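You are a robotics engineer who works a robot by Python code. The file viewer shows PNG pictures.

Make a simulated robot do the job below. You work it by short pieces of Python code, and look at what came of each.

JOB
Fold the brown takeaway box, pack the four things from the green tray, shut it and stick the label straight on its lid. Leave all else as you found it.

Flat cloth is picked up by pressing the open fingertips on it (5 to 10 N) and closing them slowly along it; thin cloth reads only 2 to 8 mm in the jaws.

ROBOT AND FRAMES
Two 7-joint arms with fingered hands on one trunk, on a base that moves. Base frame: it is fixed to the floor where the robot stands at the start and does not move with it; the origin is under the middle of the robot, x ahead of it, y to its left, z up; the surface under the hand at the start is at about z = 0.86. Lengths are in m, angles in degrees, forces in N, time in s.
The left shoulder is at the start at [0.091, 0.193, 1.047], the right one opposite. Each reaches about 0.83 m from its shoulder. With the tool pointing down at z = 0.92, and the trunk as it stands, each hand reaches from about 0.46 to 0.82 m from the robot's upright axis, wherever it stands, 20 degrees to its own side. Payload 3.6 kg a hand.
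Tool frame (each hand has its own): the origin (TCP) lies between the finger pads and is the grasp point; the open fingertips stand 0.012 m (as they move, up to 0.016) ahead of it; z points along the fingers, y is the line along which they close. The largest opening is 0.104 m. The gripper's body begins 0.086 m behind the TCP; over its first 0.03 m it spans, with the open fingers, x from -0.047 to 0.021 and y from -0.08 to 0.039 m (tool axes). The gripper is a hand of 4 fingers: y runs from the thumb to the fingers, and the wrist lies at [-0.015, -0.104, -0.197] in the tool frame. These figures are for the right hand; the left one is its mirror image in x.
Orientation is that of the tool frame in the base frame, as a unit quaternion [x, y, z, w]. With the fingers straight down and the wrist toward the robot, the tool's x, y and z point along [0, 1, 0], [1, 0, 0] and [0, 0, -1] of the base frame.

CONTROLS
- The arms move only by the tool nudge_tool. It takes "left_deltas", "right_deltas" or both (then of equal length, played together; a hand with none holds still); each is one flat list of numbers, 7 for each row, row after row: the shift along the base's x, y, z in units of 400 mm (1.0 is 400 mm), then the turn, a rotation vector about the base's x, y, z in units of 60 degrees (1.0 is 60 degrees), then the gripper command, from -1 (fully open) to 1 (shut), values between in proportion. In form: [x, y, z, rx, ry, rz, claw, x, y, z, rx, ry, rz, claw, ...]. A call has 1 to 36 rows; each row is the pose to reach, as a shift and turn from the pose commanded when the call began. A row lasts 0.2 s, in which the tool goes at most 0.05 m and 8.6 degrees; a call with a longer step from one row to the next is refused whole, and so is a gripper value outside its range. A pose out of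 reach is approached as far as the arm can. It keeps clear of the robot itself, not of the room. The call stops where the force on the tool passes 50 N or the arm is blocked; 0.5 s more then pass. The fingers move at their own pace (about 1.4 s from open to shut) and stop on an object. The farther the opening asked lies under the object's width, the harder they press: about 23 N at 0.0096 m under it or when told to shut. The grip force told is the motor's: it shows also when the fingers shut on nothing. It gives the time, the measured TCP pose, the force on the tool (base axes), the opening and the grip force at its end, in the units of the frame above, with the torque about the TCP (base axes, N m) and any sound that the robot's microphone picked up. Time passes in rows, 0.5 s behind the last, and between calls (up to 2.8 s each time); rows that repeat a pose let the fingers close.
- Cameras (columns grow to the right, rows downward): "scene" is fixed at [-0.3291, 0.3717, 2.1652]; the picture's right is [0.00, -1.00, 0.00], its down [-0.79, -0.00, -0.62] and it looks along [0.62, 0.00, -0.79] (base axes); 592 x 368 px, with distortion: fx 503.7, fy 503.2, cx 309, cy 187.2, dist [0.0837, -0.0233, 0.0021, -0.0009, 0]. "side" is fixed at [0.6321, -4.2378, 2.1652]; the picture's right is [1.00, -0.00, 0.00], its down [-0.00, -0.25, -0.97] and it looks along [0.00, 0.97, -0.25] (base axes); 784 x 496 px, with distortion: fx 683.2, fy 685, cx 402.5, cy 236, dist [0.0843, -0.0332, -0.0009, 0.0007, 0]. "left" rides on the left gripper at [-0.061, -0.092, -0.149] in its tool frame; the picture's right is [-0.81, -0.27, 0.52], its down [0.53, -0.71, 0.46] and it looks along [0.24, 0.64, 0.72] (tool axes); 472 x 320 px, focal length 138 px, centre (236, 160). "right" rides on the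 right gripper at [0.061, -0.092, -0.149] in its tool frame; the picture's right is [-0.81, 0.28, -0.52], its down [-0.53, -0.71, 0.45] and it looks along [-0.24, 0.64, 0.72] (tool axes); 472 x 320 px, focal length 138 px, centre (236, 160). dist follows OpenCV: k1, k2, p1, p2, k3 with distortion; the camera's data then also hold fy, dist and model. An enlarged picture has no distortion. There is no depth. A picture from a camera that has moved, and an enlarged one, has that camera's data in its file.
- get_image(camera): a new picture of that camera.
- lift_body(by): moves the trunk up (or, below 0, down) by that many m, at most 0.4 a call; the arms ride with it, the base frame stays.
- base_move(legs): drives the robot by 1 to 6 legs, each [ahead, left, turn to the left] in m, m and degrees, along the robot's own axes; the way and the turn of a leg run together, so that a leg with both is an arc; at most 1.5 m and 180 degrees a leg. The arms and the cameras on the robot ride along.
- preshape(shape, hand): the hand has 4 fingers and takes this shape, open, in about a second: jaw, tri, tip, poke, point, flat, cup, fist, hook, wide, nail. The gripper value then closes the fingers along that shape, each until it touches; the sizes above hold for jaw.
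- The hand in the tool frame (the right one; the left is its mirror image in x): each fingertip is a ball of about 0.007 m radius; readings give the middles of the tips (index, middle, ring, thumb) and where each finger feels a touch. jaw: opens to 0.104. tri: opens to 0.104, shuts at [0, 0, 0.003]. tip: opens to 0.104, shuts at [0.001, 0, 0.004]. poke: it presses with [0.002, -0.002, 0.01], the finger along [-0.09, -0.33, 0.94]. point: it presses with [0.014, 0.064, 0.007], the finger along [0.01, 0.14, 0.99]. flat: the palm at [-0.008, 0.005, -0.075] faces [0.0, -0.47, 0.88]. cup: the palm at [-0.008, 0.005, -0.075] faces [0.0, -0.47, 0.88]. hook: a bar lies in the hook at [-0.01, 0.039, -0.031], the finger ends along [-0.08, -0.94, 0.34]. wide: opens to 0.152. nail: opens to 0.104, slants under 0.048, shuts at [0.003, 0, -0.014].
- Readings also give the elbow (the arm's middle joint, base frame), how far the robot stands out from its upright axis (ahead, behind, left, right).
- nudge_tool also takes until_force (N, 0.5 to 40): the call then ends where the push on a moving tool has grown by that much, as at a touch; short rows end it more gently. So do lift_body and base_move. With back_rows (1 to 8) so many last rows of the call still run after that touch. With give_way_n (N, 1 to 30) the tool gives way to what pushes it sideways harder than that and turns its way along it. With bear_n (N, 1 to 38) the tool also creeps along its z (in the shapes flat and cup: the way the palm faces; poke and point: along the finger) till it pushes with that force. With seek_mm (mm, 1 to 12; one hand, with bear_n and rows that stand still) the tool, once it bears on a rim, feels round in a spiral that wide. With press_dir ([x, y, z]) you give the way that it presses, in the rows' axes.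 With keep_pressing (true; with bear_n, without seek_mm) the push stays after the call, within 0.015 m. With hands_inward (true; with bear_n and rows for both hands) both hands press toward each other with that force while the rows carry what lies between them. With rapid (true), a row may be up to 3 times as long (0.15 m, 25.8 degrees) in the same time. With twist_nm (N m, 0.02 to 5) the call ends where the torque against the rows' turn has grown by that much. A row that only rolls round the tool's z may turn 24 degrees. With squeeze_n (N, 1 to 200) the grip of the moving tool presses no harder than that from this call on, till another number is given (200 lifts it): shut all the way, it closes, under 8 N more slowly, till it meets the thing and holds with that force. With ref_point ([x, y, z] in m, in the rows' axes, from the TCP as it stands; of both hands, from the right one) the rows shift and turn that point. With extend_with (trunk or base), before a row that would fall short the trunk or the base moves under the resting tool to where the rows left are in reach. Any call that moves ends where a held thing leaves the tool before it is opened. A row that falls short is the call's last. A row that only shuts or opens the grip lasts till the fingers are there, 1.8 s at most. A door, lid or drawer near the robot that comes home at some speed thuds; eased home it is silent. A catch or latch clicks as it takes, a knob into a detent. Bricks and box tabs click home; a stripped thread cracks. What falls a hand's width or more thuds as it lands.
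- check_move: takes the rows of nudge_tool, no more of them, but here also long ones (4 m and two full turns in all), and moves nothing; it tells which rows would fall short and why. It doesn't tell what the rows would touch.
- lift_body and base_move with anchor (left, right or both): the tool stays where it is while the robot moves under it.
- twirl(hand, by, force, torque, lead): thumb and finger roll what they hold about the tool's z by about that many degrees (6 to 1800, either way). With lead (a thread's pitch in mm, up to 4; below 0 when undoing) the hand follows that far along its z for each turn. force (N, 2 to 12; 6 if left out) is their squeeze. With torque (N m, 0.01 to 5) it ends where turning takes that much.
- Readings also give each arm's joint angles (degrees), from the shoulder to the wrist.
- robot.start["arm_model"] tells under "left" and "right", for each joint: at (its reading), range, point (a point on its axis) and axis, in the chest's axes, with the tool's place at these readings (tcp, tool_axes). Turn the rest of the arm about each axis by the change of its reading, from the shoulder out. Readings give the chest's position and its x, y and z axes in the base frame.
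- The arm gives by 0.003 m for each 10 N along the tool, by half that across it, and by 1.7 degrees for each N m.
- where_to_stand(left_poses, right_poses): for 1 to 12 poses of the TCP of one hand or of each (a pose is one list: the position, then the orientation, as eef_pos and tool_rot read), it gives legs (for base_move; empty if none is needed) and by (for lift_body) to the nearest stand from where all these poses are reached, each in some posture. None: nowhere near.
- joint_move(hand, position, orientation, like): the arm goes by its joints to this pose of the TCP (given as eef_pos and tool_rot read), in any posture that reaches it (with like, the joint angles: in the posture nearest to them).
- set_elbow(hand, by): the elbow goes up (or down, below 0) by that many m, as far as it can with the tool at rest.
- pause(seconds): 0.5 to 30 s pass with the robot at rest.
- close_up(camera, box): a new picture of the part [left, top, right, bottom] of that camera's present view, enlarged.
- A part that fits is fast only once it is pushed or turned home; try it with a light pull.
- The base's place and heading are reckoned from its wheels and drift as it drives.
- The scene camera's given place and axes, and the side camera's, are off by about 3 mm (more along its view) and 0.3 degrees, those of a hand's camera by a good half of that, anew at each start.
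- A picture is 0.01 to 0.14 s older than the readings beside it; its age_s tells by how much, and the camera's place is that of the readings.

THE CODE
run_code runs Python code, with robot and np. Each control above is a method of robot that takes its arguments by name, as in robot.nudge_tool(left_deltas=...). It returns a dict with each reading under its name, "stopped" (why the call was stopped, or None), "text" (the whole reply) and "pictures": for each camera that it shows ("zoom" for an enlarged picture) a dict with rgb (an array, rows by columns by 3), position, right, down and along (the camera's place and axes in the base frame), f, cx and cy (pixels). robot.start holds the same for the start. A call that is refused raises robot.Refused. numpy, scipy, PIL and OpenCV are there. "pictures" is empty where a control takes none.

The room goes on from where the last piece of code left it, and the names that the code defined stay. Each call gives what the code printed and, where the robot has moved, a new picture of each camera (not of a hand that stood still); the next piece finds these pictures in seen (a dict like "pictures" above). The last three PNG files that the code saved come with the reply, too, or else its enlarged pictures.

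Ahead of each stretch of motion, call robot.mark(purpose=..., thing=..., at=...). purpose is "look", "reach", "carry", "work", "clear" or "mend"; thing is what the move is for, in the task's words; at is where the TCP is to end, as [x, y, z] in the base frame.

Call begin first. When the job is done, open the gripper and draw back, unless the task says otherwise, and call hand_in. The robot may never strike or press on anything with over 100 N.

Request:
begin()

```text
The code runs in /workdir/runs/start0.
time_s: 0.0
left_eef_pos: [0.3921, 0.3231, 1.0761]
left_tool_rot: [0.707, 0.707, 0.0, 0.0]
left_wrist_force: [-0.3, 1.2, -0.1]
left_ft_torque: [0.02, -0.02, -0.01]
left_grip_width: 0.1038
left_gripper_force: 0.0
left_shape: jaw
left_fingertips: [[-0.0061, 0.0583, 0.0029], [0.0111, 0.0596, 0.0038], [0.0282, 0.0599, -0.0007], [0.0009, -0.0591, 0.0022]]
left_joint angles: [50.2, 100.7, 29.5, 124.3, 102.0, -90.1, 39.0]
left_elbow: [0.0974, 0.4978, 1.1212]
right_eef_pos: [0.4907, -0.0703, 1.0575]
right_tool_rot: [0.707, 0.707, 0.0, 0.001]
right_wrist_force: [-0.7, 0.7, -0.9]
right_ft_torque: [0.0, -0.02, -0.03]
right_grip_width: 0.1034
right_gripper_force: 0.1
right_shape: jaw
right_fingertips: [[0.0059, 0.0579, 0.0036], [-0.0109, 0.0596, 0.0038], [-0.0278, 0.059, 0.0002], [0.0002, -0.0591, 0.0022]]
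right_joint angles: [132.9, 30.4, -56.6, 114.3, -107.9, 114.9, -107.7]
right_elbow: [0.3669, -0.3315, 1.0997]
trunk travel left (down, up): [-0.275, 0.261]
robot x, y, heading: [0.0008, 0.0, 0.1]
stands out: [0.566, 0.288, 0.568, 0.402]
chest position: [0.0732, -0.0011, 1.0581]
chest axes: [[0.8142, 0.0, -0.5806], [0.0, 1.0, 0.0], [0.5806, 0.0, 0.8142]]
at 0 s; pictures: scene, right, left, side
```

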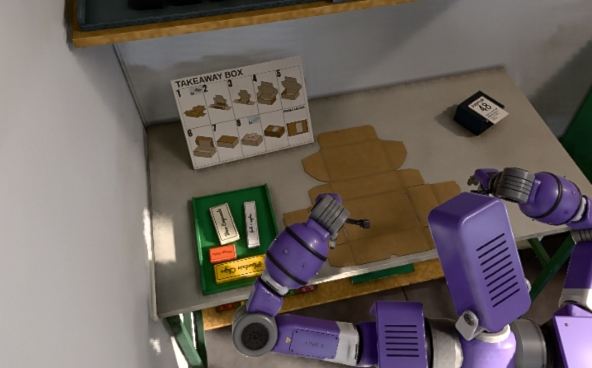

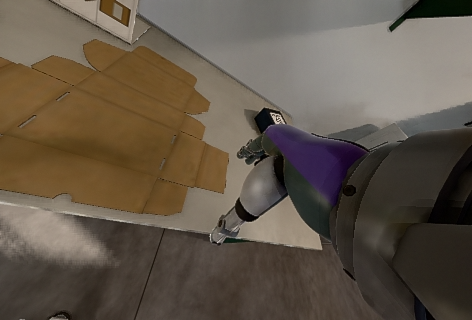

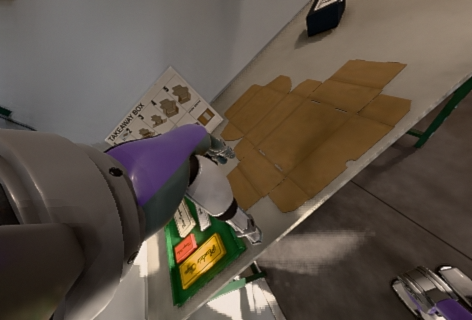

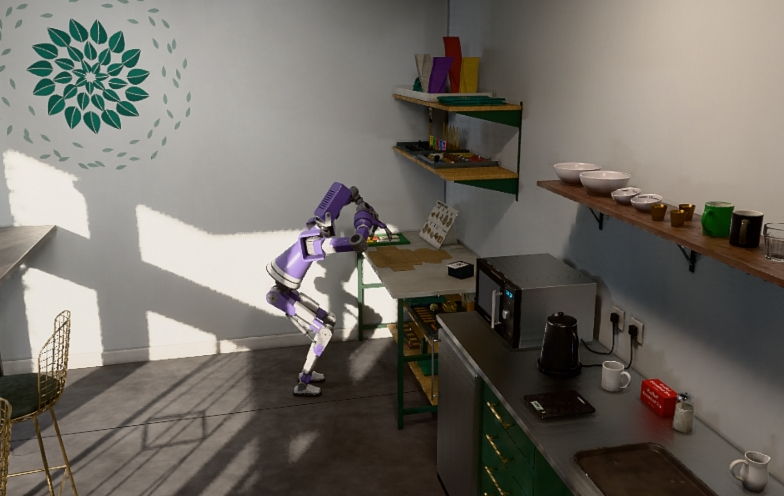

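```python
from PIL import Image
import json
def zoom(cam, box, fn=None):
    r = robot.close_up(camera=cam, box=box)
    p = r['pictures']['zoom']
    if fn: Image.fromarray(p['rgb']).save(fn)
    return p
z1=zoom('scene',[165,50,325,175],'a.png')
print({k:v for k,v in z1.items() if k!='rgb'}, z1['rgb'].shape)
z2=zoom('scene',[270,110,480,280],'b.png')
z3=zoom('scene',[180,175,300,300],'c.png')
print(robot.start.keys())
print(json.dumps(robot.start['arm_model'],default=str))
```

```text
{'position': array([-0.3291,  0.3717,  2.1652]), 'right': array([ 0.0029, -1.    ,  0.    ]), 'down': array([-0.7869, -0.0023, -0.6171]), 'along': array([ 0.6171,  0.0018, -0.7869]), 'f': 1509.8, 'cx': 486.1, 'cy': 409.8, 'age_s': 0.071} (373, 592, 3)
dict_keys(['stopped', 'text', 'time_s', 'left_eef_pos', 'left_tool_rot', 'left_wrist_force', 'left_ft_torque', 'left_grip_width', 'left_gripper_force', 'left_shape', 'left_fingertips', 'left_joint angles', 'left_elbow', 'right_eef_pos', 'right_tool_rot', 'right_wrist_force', 'right_ft_torque', 'right_grip_width', 'right_gripper_force', 'right_shape', 'right_fingertips', 'right_joint angles', 'right_elbow', 'trunk travel left (down, up)', 'robot x, y, heading', 'stands out', 'chest position', 'chest axes', 'pictures', 'arm_model'])
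{"left": {"at": [50.25, 100.66, 29.46, 124.29, 101.97, -90.07, 38.96], "range": [[-66.0, 170.0], [-23.0, 147.0], [-147.0, 147.0], [2.0, 144.0], [-164.0, 164.0], [-115.0, 115.0], [-172.0, 172.0]], "point": [[0.02, 0.1246, 0.0], [0.02, 0.1926, 0.0], [0.0067, 0.2846, 0.0111], [-0.019, 0.4966, 0.0654], [0.0021, 0.4608, 0.1527], [0.0478, 0.3377, 0.298], [0.1002, 0.3377, 0.2814]], "axis": [[0.0, -1.0, 0.0], [0.6395, 0.0, 0.7688], [0.1422, -0.9828, -0.1183], [0.9724, 0.161, -0.1691], [-0.2331, 0.6288, -0.7418], [-0.1888, -0.7776, -0.5998], [-0.9537, -0.0006, 0.3009]], "slides": [false, false, false, false, false, false, false], "tcp": [0.2473, 0.3228, 0.198], "tool_axes": [[-0.0005, 1.0, 0.0003], [0.8142, 0.0003, 0.5805], [0.5805, 0.0005, -0.8142]]}, "right": {"at": [132.87, 30.37, -56.56, 114.28, -107.91, 114.93, -107.66], "range": [[-66.0, 170.0], [-23.0, 147.0], [-147.0, 147.0], [2.0, 144.0], [-164.0, 164.0], [-115.0, 115.0], [-172.0, 172.0]], "point": [[0.02, -0.1246, 0.0], [0.02, -0.1926, 0.0], [0.0792, -0.2399, 0.0549], [0.2154, -0.3294, 0.2033], [0.2019, -0.2545, 0.2629], [0.1393, -0.0853, 0.339], [0.1918, -0.0853, 0.3225]], "axis": [[0.0, -1.0, 0.0], [0.6803, 0.0, -0.733], [0.6324, -0.5056, 0.5869], [-0.7719, -0.4754, 0.4221], [-0.3198, 0.8642, 0.3885], [-0.2855, 0.3031, -0.9092], [0.9541, 0.0, -0.2996]], "slides": [false, false, false, false, false, false, false], "tcp": [0.339, -0.0703, 0.2393], "tool_axes": [[0.0, 1.0, -0.0002], [0.8134, 0.0002, 0.5816], [0.5816, -0.0002, -0.8134]]}}
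at 0 s; pictures: a.png, b.png, c.png
```

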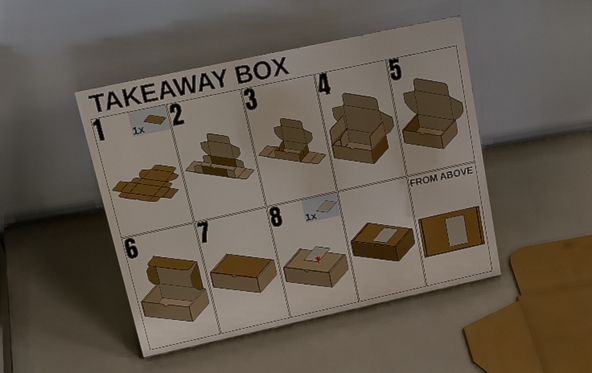

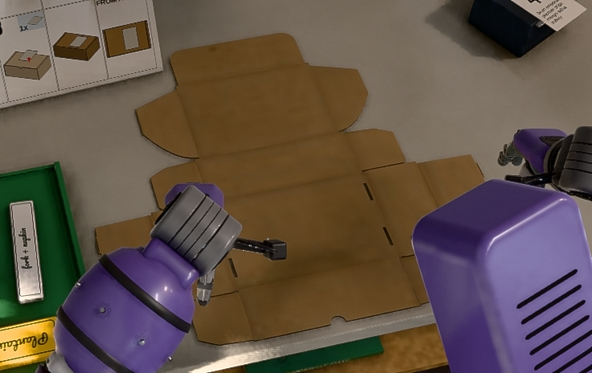

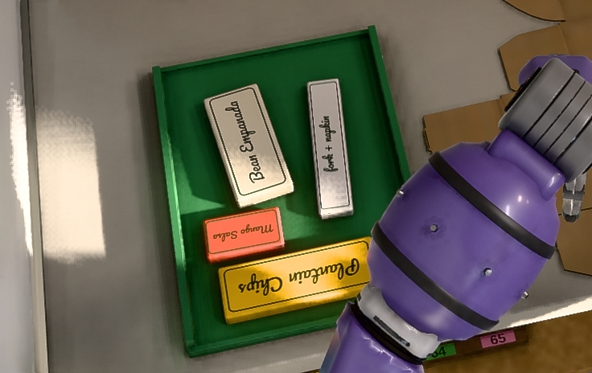

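```python
def zoomup(cam, box, fn, s=2):
    p=zoom(cam,box)
    im=Image.fromarray(p['rgb']); im=im.resize((im.width*s,im.height*s),Image.LANCZOS); im.save(fn); return p
zoomup('scene',[175,78,245,122],'a.png')
zoomup('scene',[240,66,310,110],'b.png')
zoomup('scene',[185,120,255,164],'c.png')
```

```text
at 0 s; pictures: a.png, b.png, c.png
```

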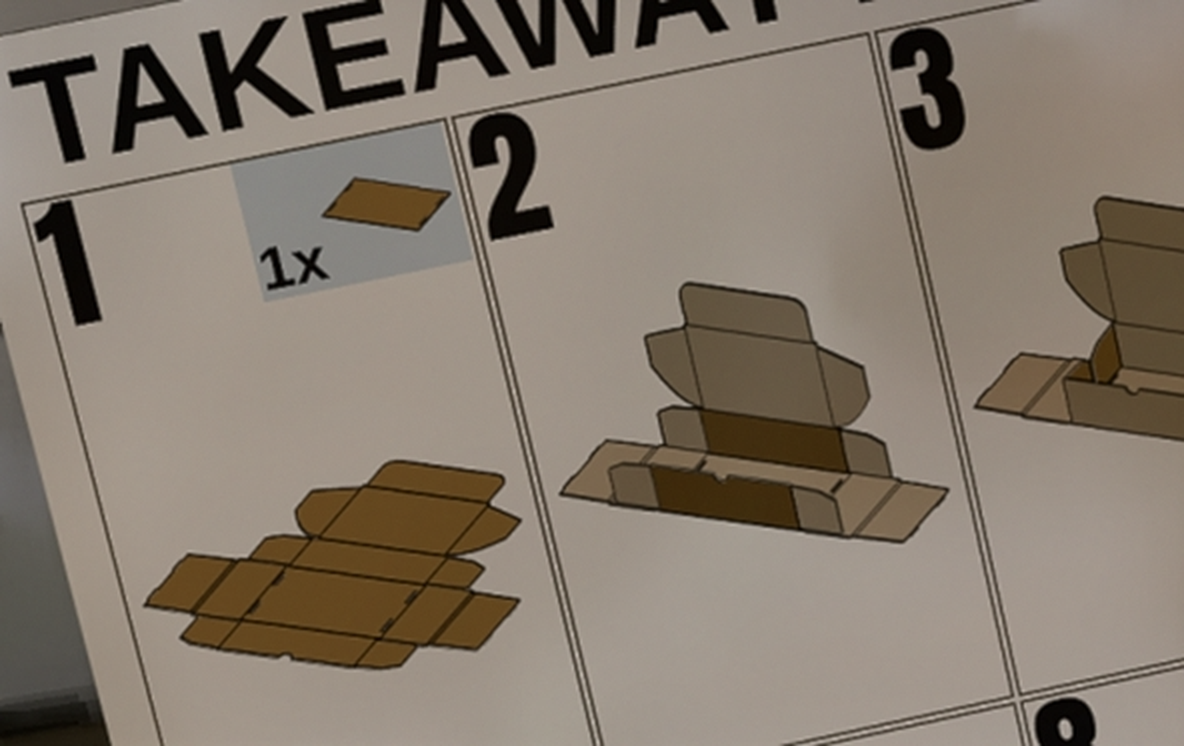

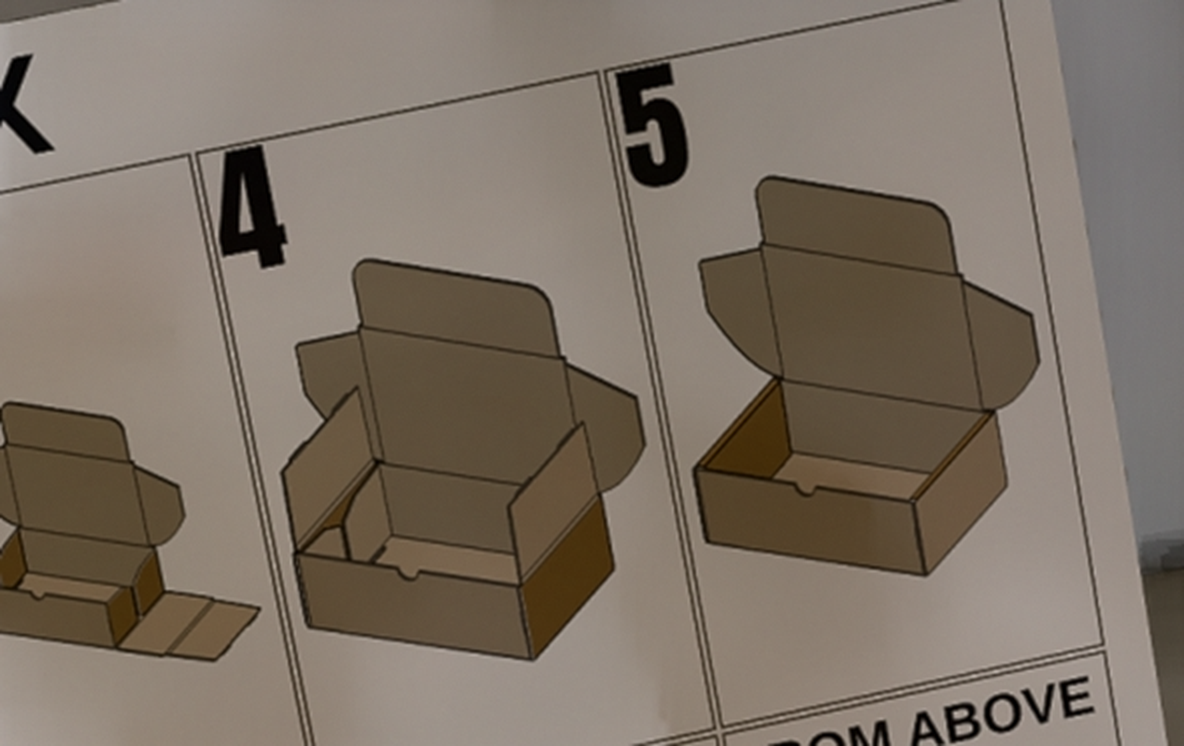

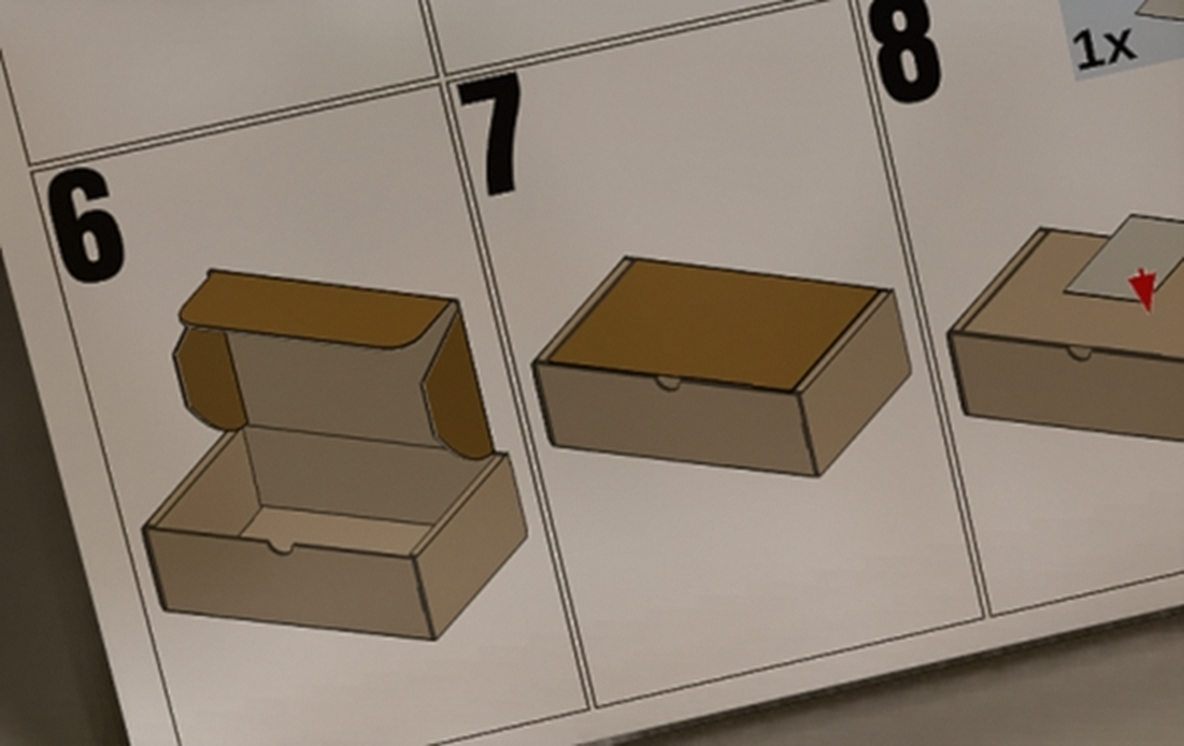

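```python
zoomup('scene',[240,107,315,154],'a.png')
zoomup('scene',[440,85,520,140],'b.png')
zoomup('side',[350,190,490,310],'c.png',1)
```

```text
at 0 s; pictures: a.png, b.png, c.png
```

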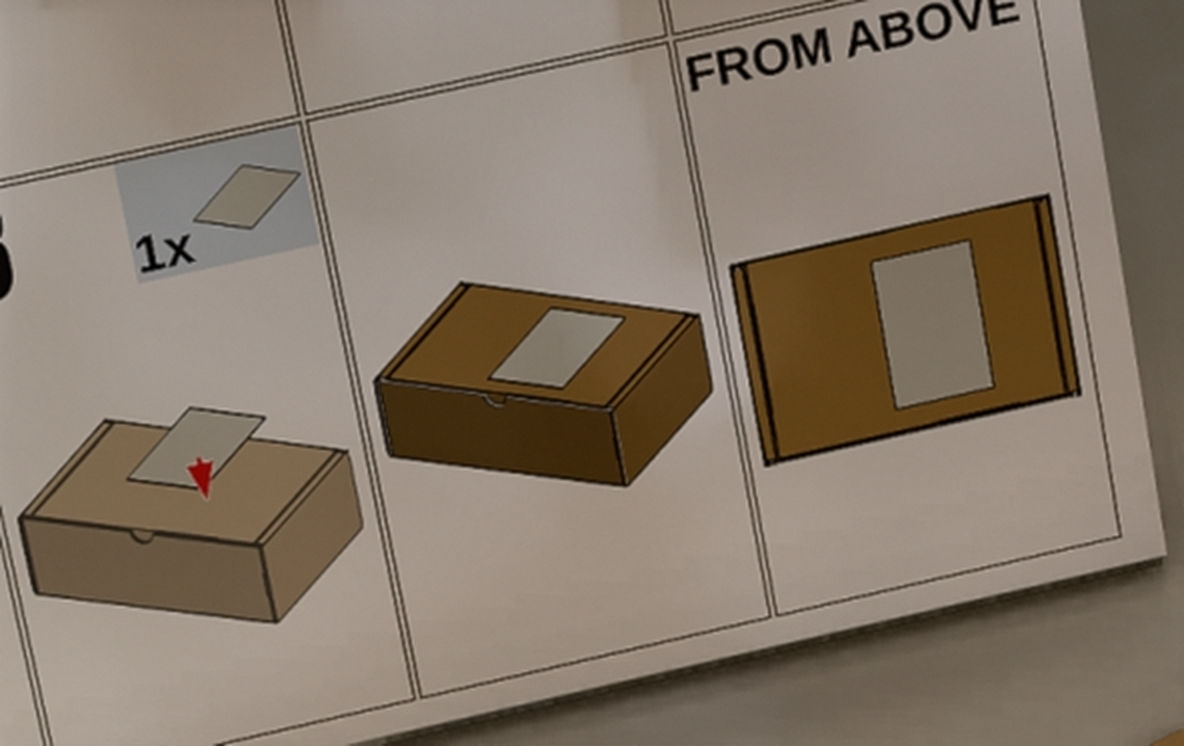

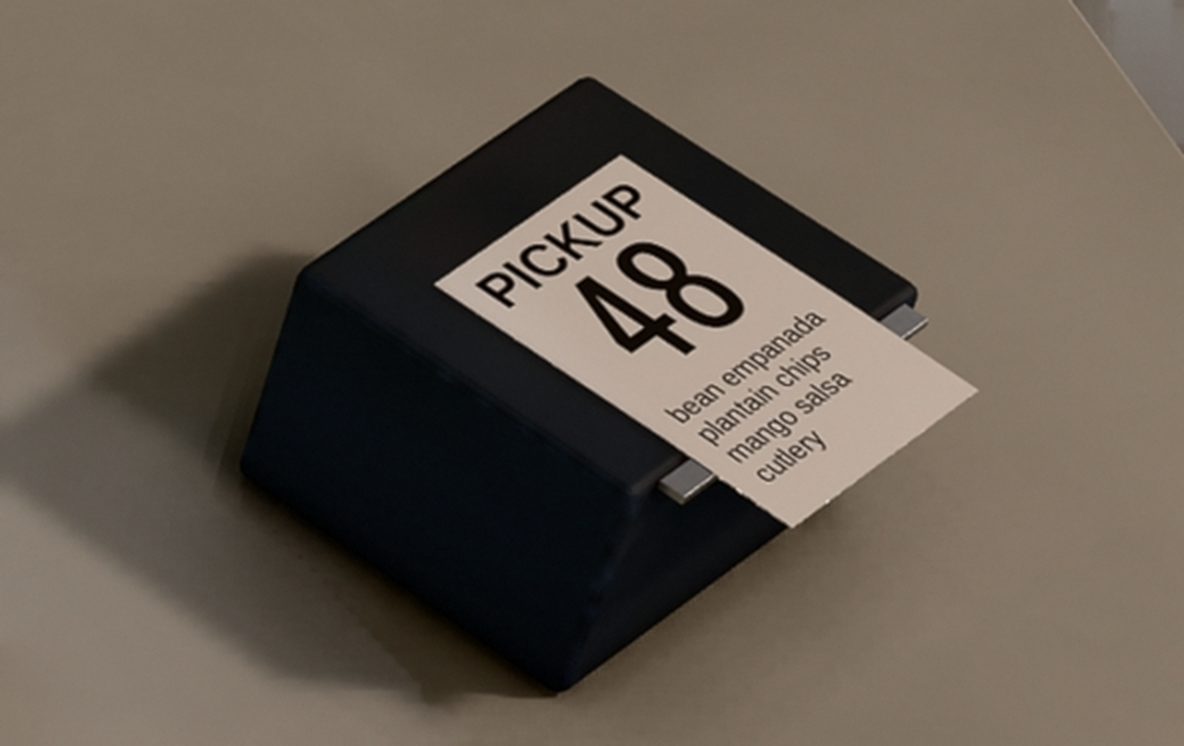

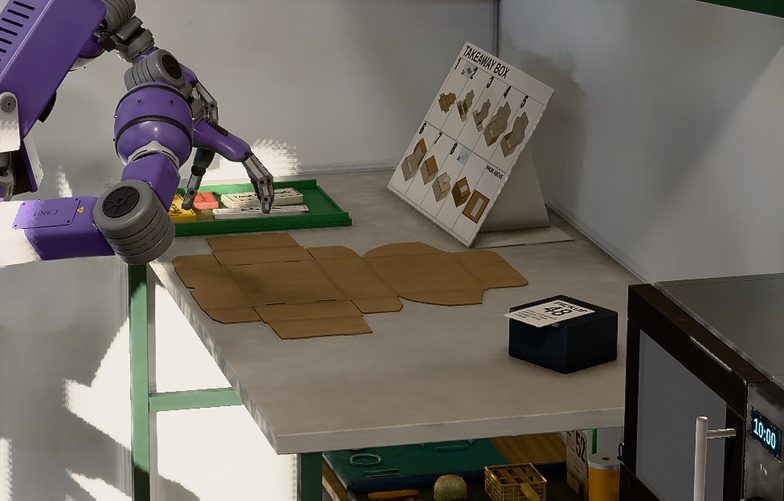

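```python
import cv2
from scipy.spatial.transform import Rotation as Rot
def proj(p, X):
    X=np.asarray(X,float); d=X-np.array(p['position'])
    x=d@np.array(p['right']); y=d@np.array(p['down']); z=d@np.array(p['along'])
    a=x/z; b=y/z
    if 'dist' in p and p['dist'] is not None:
        k1,k2,p1,p2,k3=p['dist']; r2=a*a+b*b; f=1+k1*r2+k2*r2*r2+k3*r2**3
        a,b=a*f+2*p1*a*b+p2*(r2+2*a*a), b*f+p1*(r2+2*b*b)+2*p2*a*b
    u=p['cx']+p['f']*a; v=p['cy']+p.get('fy',p['f'])*b
    u=np.where(z>0,u,-1e4)
    return np.stack([u,v],-1)
def ray(p,uv):
    a=(uv[0]-p['cx'])/p['f']; b=(uv[1]-p['cy'])/p.get('fy',p['f'])
    if 'dist' in p and p['dist'] is not None:
        a,b=cv2.undistortPoints(np.array([[[a,b]]]),np.eye(3),np.array(p['dist']))[0,0]
    d=a*np.array(p['right'])+b*np.array(p['down'])+np.array(p['along'])
    return np.array(p['position']), d/np.linalg.norm(d)
def onz(p,uv,z):
    o,d=ray(p,uv); return o+d*(z-o[2])/d[2]
def tri(obs):
    A=np.zeros((3,3));b=np.zeros(3)
    for p,uv in obs:
        o,d=ray(p,uv); M=np.eye(3)-np.outer(d,d); A+=M; b+=M@o
    X=np.linalg.solve(A,b)
    return X,[round(float(np.linalg.norm(np.cross(X-ray(p,uv)[0],ray(p,uv)[1]))),4) for p,uv in obs]
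def ortho(ps,z,xr,yr,res=0.001,grid=0.05):
    xs=np.arange(xr[1],xr[0],-res); ys=np.arange(yr[1],yr[0],-res)
    X=np.stack(list(np.meshgrid(xs,ys,indexing='ij'))+[np.full((len(xs),len(ys)),z)],-1)
    out=np.zeros((len(xs),len(ys),3),np.uint8)
    for p in (ps if isinstance(ps,list) else [ps]):
        uv=proj(p,X).astype(np.float32)
        im=cv2.remap(p['rgb'],uv[...,0],uv[...,1],cv2.INTER_CUBIC)
        m=(uv[...,0]>1)&(uv[...,1]>1)&(uv[...,0]<p['rgb'].shape[1]-2)&(uv[...,1]<p['rgb'].shape[0]-2)
        out[m]=im[m]
    out=np.clip(out*1.4,0,255).astype(np.uint8)
    if grid:
        for x in np.arange(np.ceil(xr[0]/grid)*grid,xr[1],grid):
            r=int(round((xr[1]-x)/res)); cv2.line(out,(0,r),(10,r),(255,255,0),1); cv2.putText(out,'%.2f'%x,(10,r+4),0,0.35,(255,255,0))
            for y in np.arange(np.ceil(yr[0]/grid)*grid,yr[1],grid):
                c=int(round((yr[1]-y)/res)); cv2.circle(out,(c,r),1,(0,255,255),-1)
        for y in np.arange(np.ceil(yr[0]/grid)*grid,yr[1],grid):
            c=int(round((yr[1]-y)/res)); cv2.putText(out,'%.2f'%y,(c-14,12),0,0.35,(255,255,0))
    return out
def tiles(cam,box,nx,ny):
    l,t,r,b=box; w=(r-l)/nx; h=(b-t)/ny; o=[]
    for i in range(nx):
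        for j in range(ny):
            o.append(zoom(cam,[max(0,int(l+i*w-3)),max(0,int(t+j*h-3)),int(l+(i+1)*w+3),int(t+(j+1)*h+3)]))
    return o
S0=tiles('scene',[180,110,480,300],3,3)
R0=tiles('right',[0,20,240,230],2,3)
L0=tiles('left',[160,40,430,310],3,3)
for n,ps in zip('abc',[S0,R0,L0]):
    Image.fromarray(ortho(ps,0.86,(0.3,0.95),(-0.15,0.7),0.0008)).save(n+'.png')
```

```text
at 0 s; pictures: a.png, b.png, c.png
```

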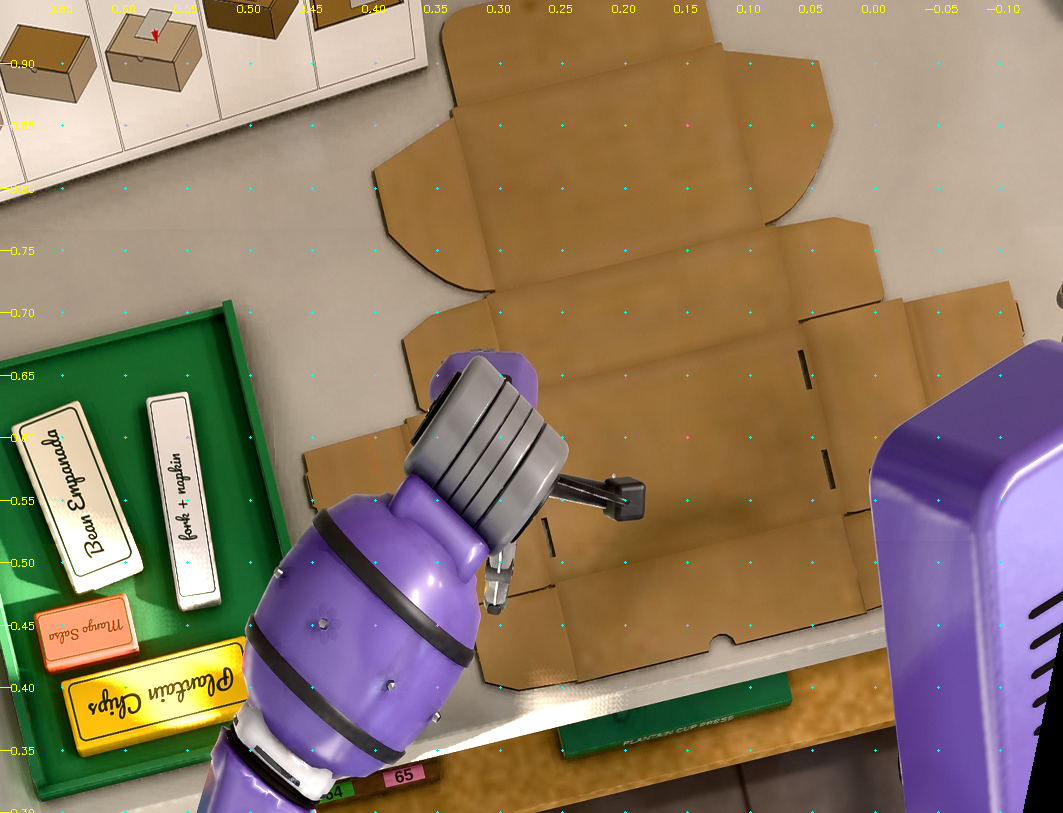

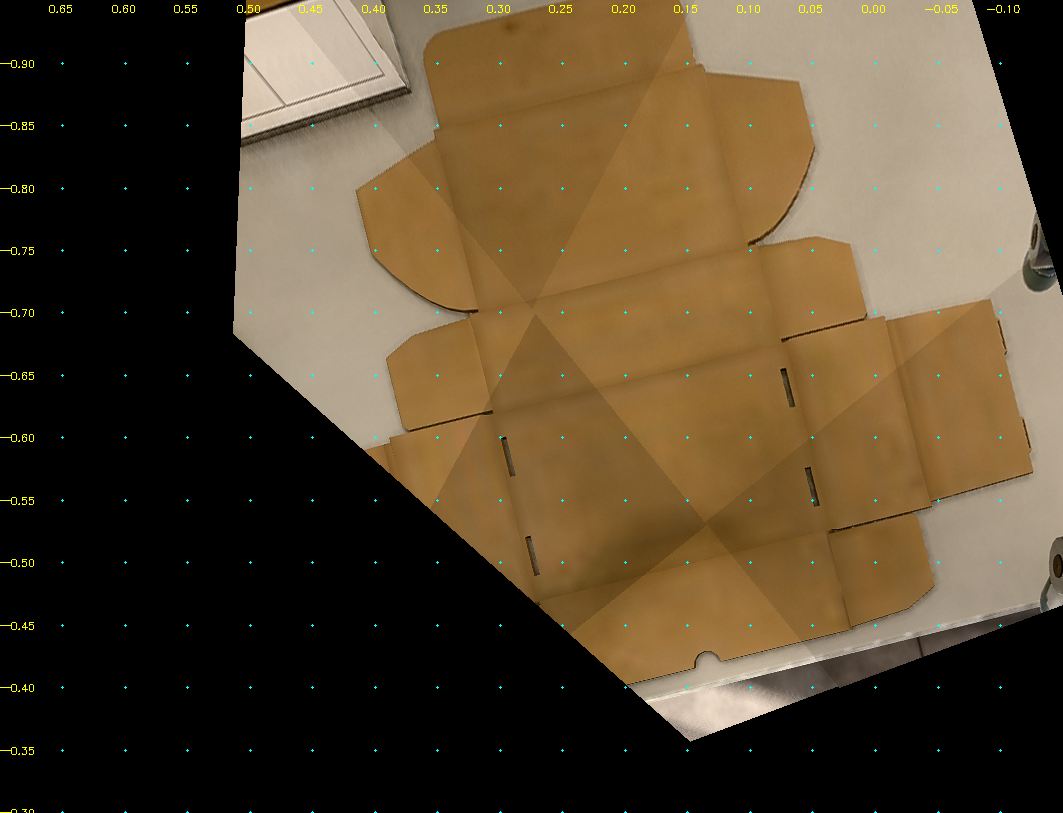

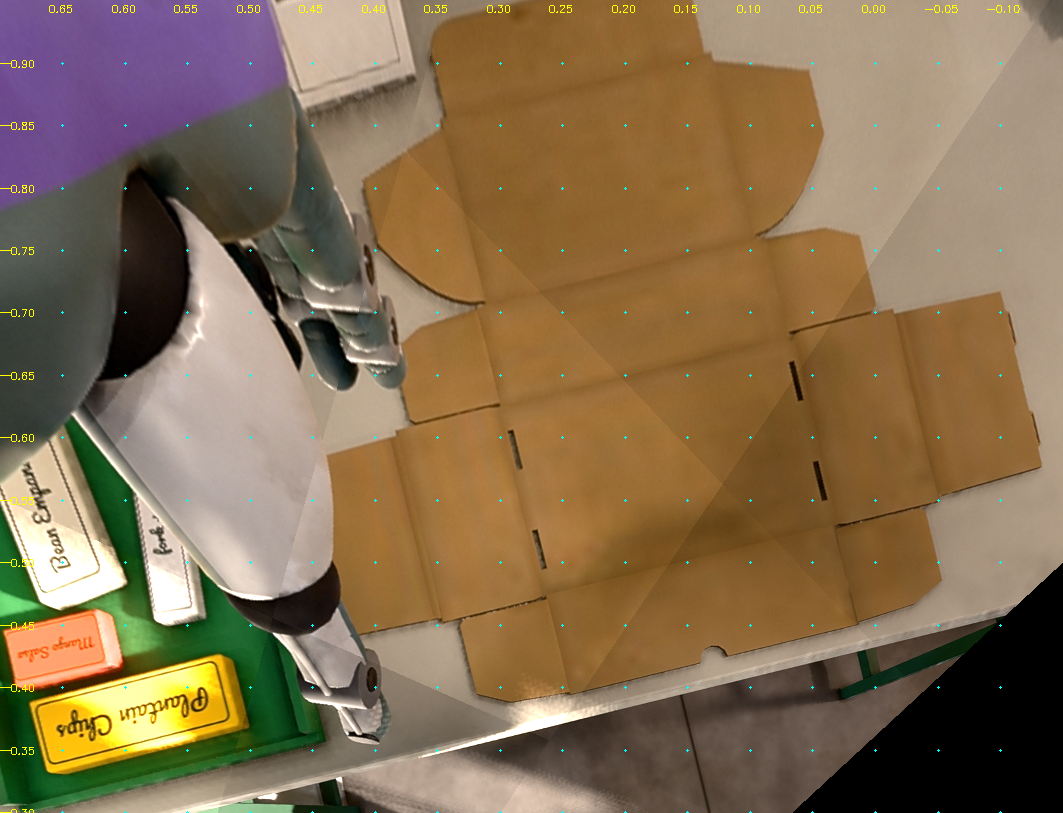

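```python
zoomup('side',[360,235,460,280],'a.png',2)
zoomup('right',[120,120,240,220],'b.png',2)
zoomup('right',[190,110,290,260],'c.png',2)
```

```text
at 0 s; pictures: a.png, b.png, c.png
```

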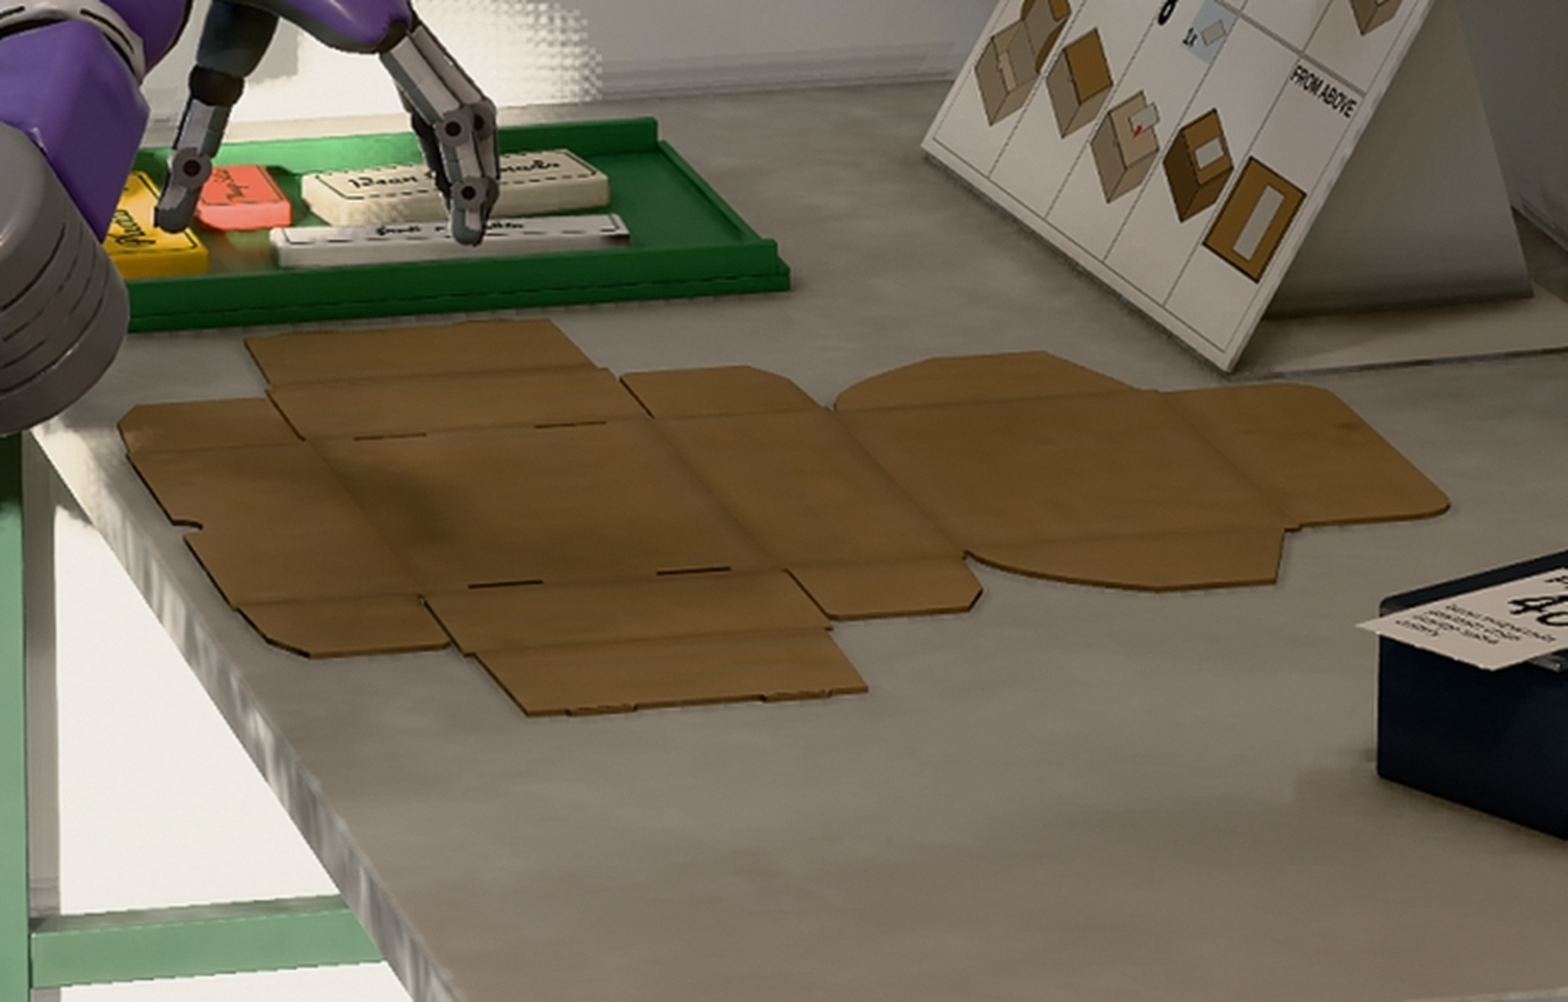

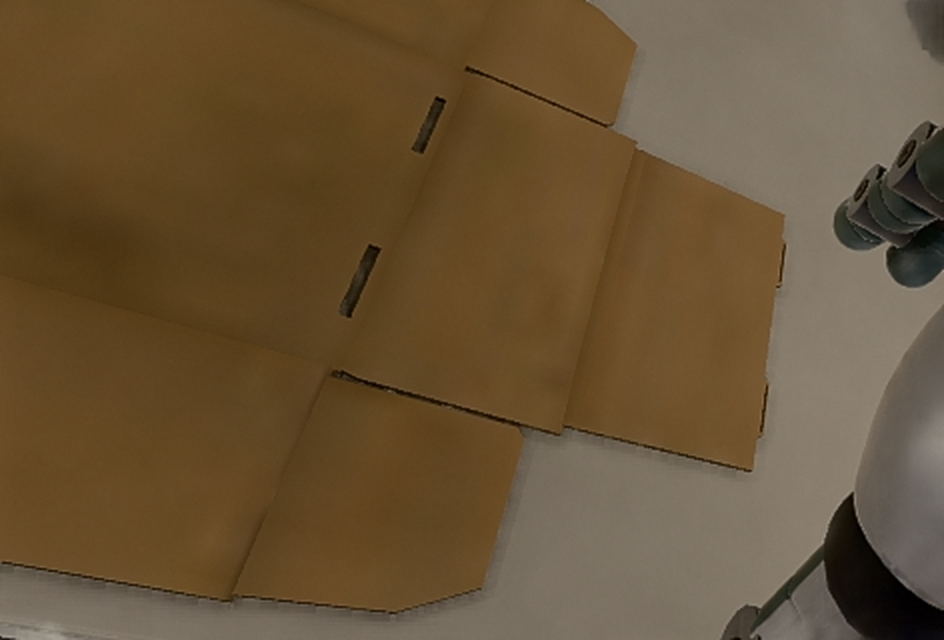

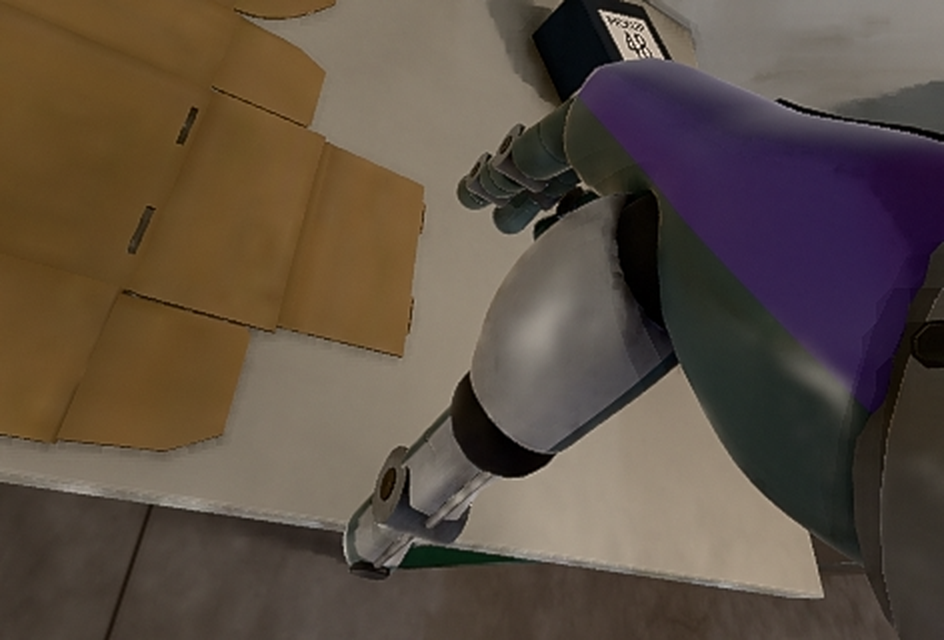

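```python
pS=zoomup('side',[335,195,415,260],'a.png',2)
print({k:v for k,v in pS.items() if k!='rgb'})
zoomup('scene',[455,150,592,240],'b.png',2)
zoomup('side',[240,170,480,410],'c.png',2)
```

```text
{'position': array([ 0.6321, -4.2378,  2.1652]), 'right': array([ 1.    , -0.0035,  0.    ]), 'down': array([-9.000e-04, -2.531e-01, -9.674e-01]), 'along': array([ 0.0033,  0.9674, -0.2531]), 'f': 5283.2, 'cx': 604.4, 'cy': 315.9, 'age_s': 0.122}
at 0 s; pictures: a.png, b.png, c.png
```

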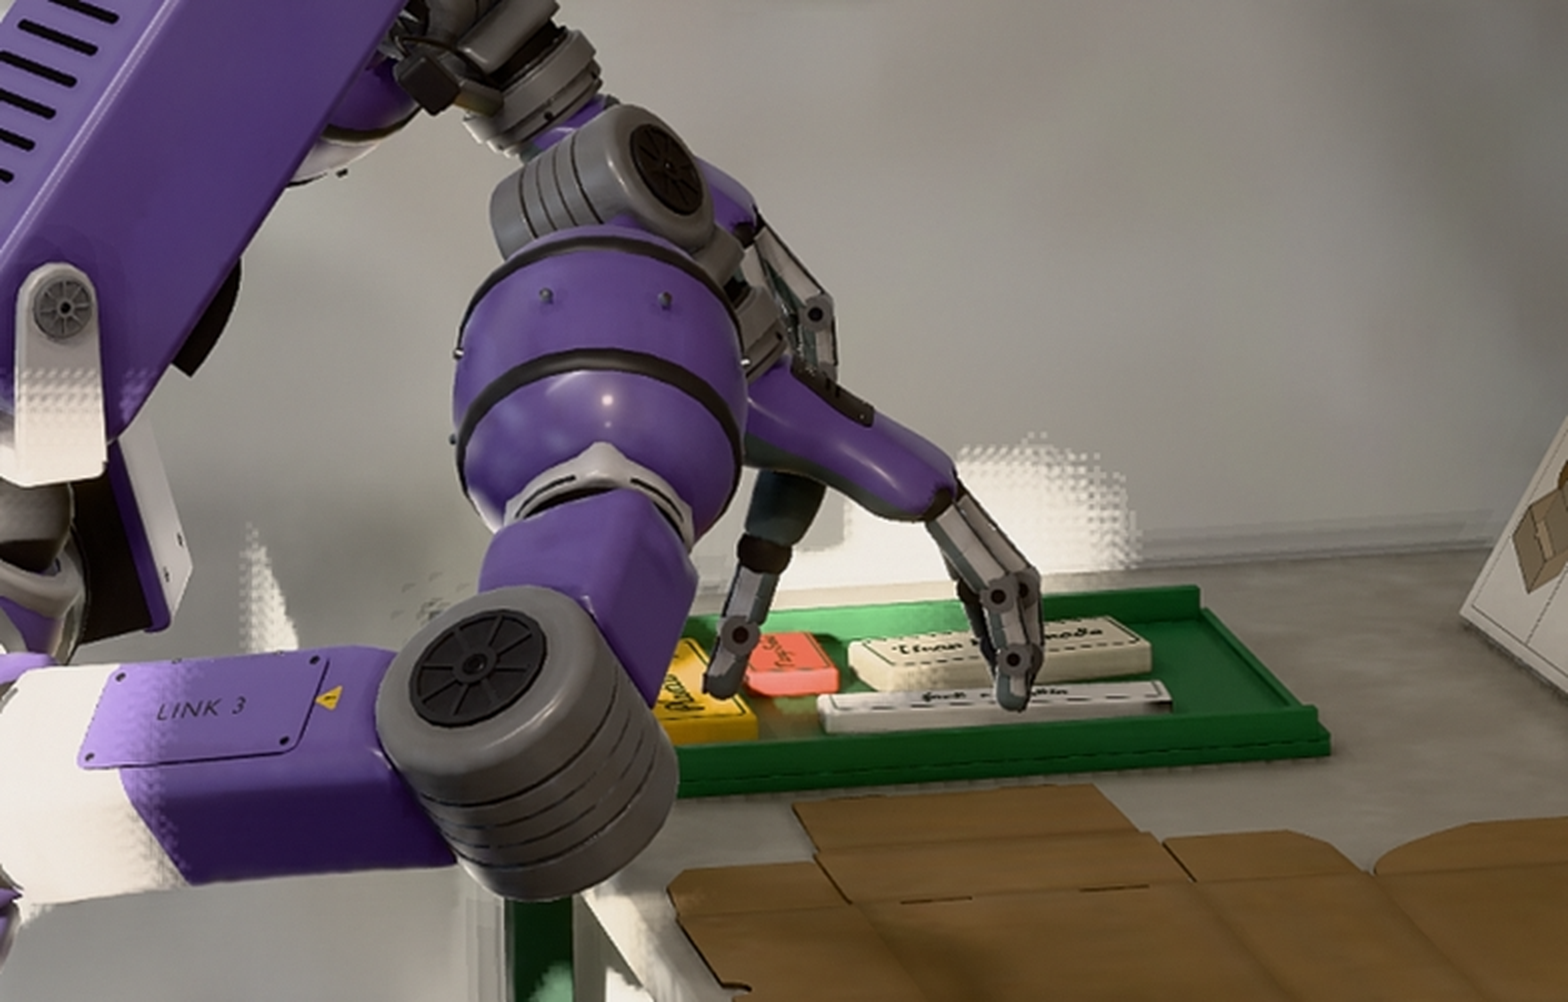

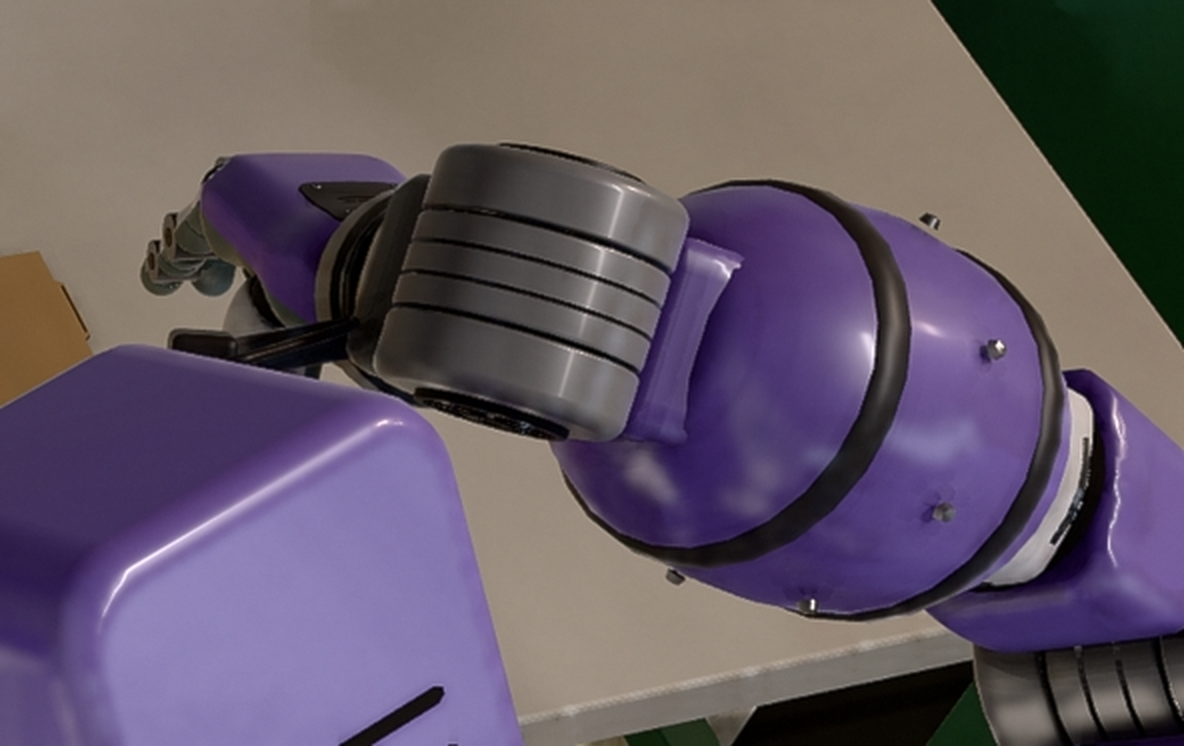

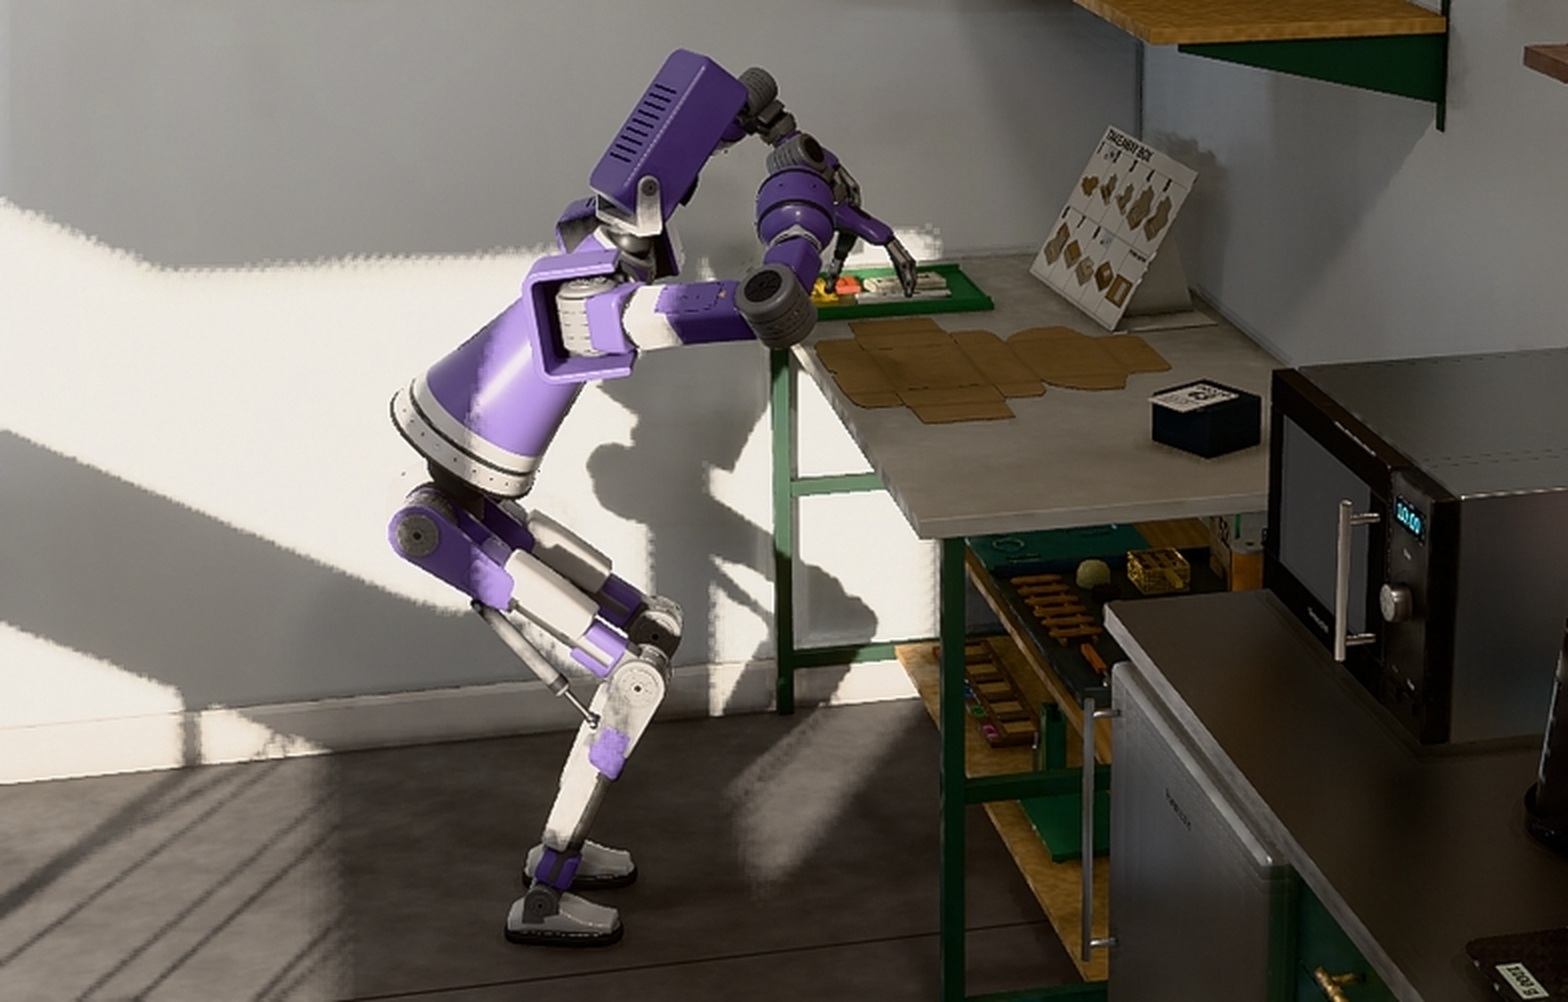

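```python
def orthoF(ps,O,ea,eb,ar,br,res=0.0005,grid=0.02,gain=1.4):
    A=np.arange(ar[1],ar[0],-res); B=np.arange(br[1],br[0],-res)
    AA,BB=np.meshgrid(A,B,indexing='ij')
    X=np.array(O)+AA[...,None]*np.array(ea)+BB[...,None]*np.array(eb)
    out=np.zeros(AA.shape+(3,),np.uint8)
    for p in (ps if isinstance(ps,list) else [ps]):
        uv=proj(p,X).astype(np.float32)
        im=cv2.remap(p['rgb'],uv[...,0],uv[...,1],cv2.INTER_CUBIC)
        m=(uv[...,0]>1)&(uv[...,1]>1)&(uv[...,0]<p['rgb'].shape[1]-2)&(uv[...,1]<p['rgb'].shape[0]-2)
        out[m]=im[m]
    out=np.clip(out*float(gain),0,255).astype(np.uint8)
    if grid:
        for x in np.arange(np.ceil(ar[0]/grid)*grid,ar[1],grid):
            r=int(round((ar[1]-x)/res)); cv2.putText(out,'%d'%round(x*1000),(2,r+4),0,0.35,(255,255,0))
            for y in np.arange(np.ceil(br[0]/grid)*grid,br[1],grid):
                c=int(round((br[1]-y)/res)); 
                if r<out.shape[0] and c<out.shape[1]: cv2.circle(out,(c,r),1,(0,255,255),-1)
        for y in np.arange(np.ceil(br[0]/grid)*grid,br[1],grid):
            c=int(round((br[1]-y)/res)); cv2.putText(out,'%d'%round(y*1000),(c-12,12),0,0.35,(255,255,0))
    return out
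th=np.radians(13.7); ea=np.array([np.cos(th),np.sin(th),0]); eb=np.array([-np.sin(th),np.cos(th),0])
Image.fromarray(orthoF(L0,[0.5782,0.166,0.86],ea,eb,(-0.2,0.4),(-0.31,0.31))).save('a.png')
Image.fromarray(orthoF(R0,[0.573,0.1718,0.86],ea,eb,(-0.2,0.4),(-0.31,0.31))).save('b.png')
Image.fromarray(orthoF(S0,[0.5868,0.1588,0.86],ea,eb,(-0.2,0.4),(-0.31,0.31))).save('c.png')
```

```text
at 0 s; pictures: a.png, b.png, c.png
```

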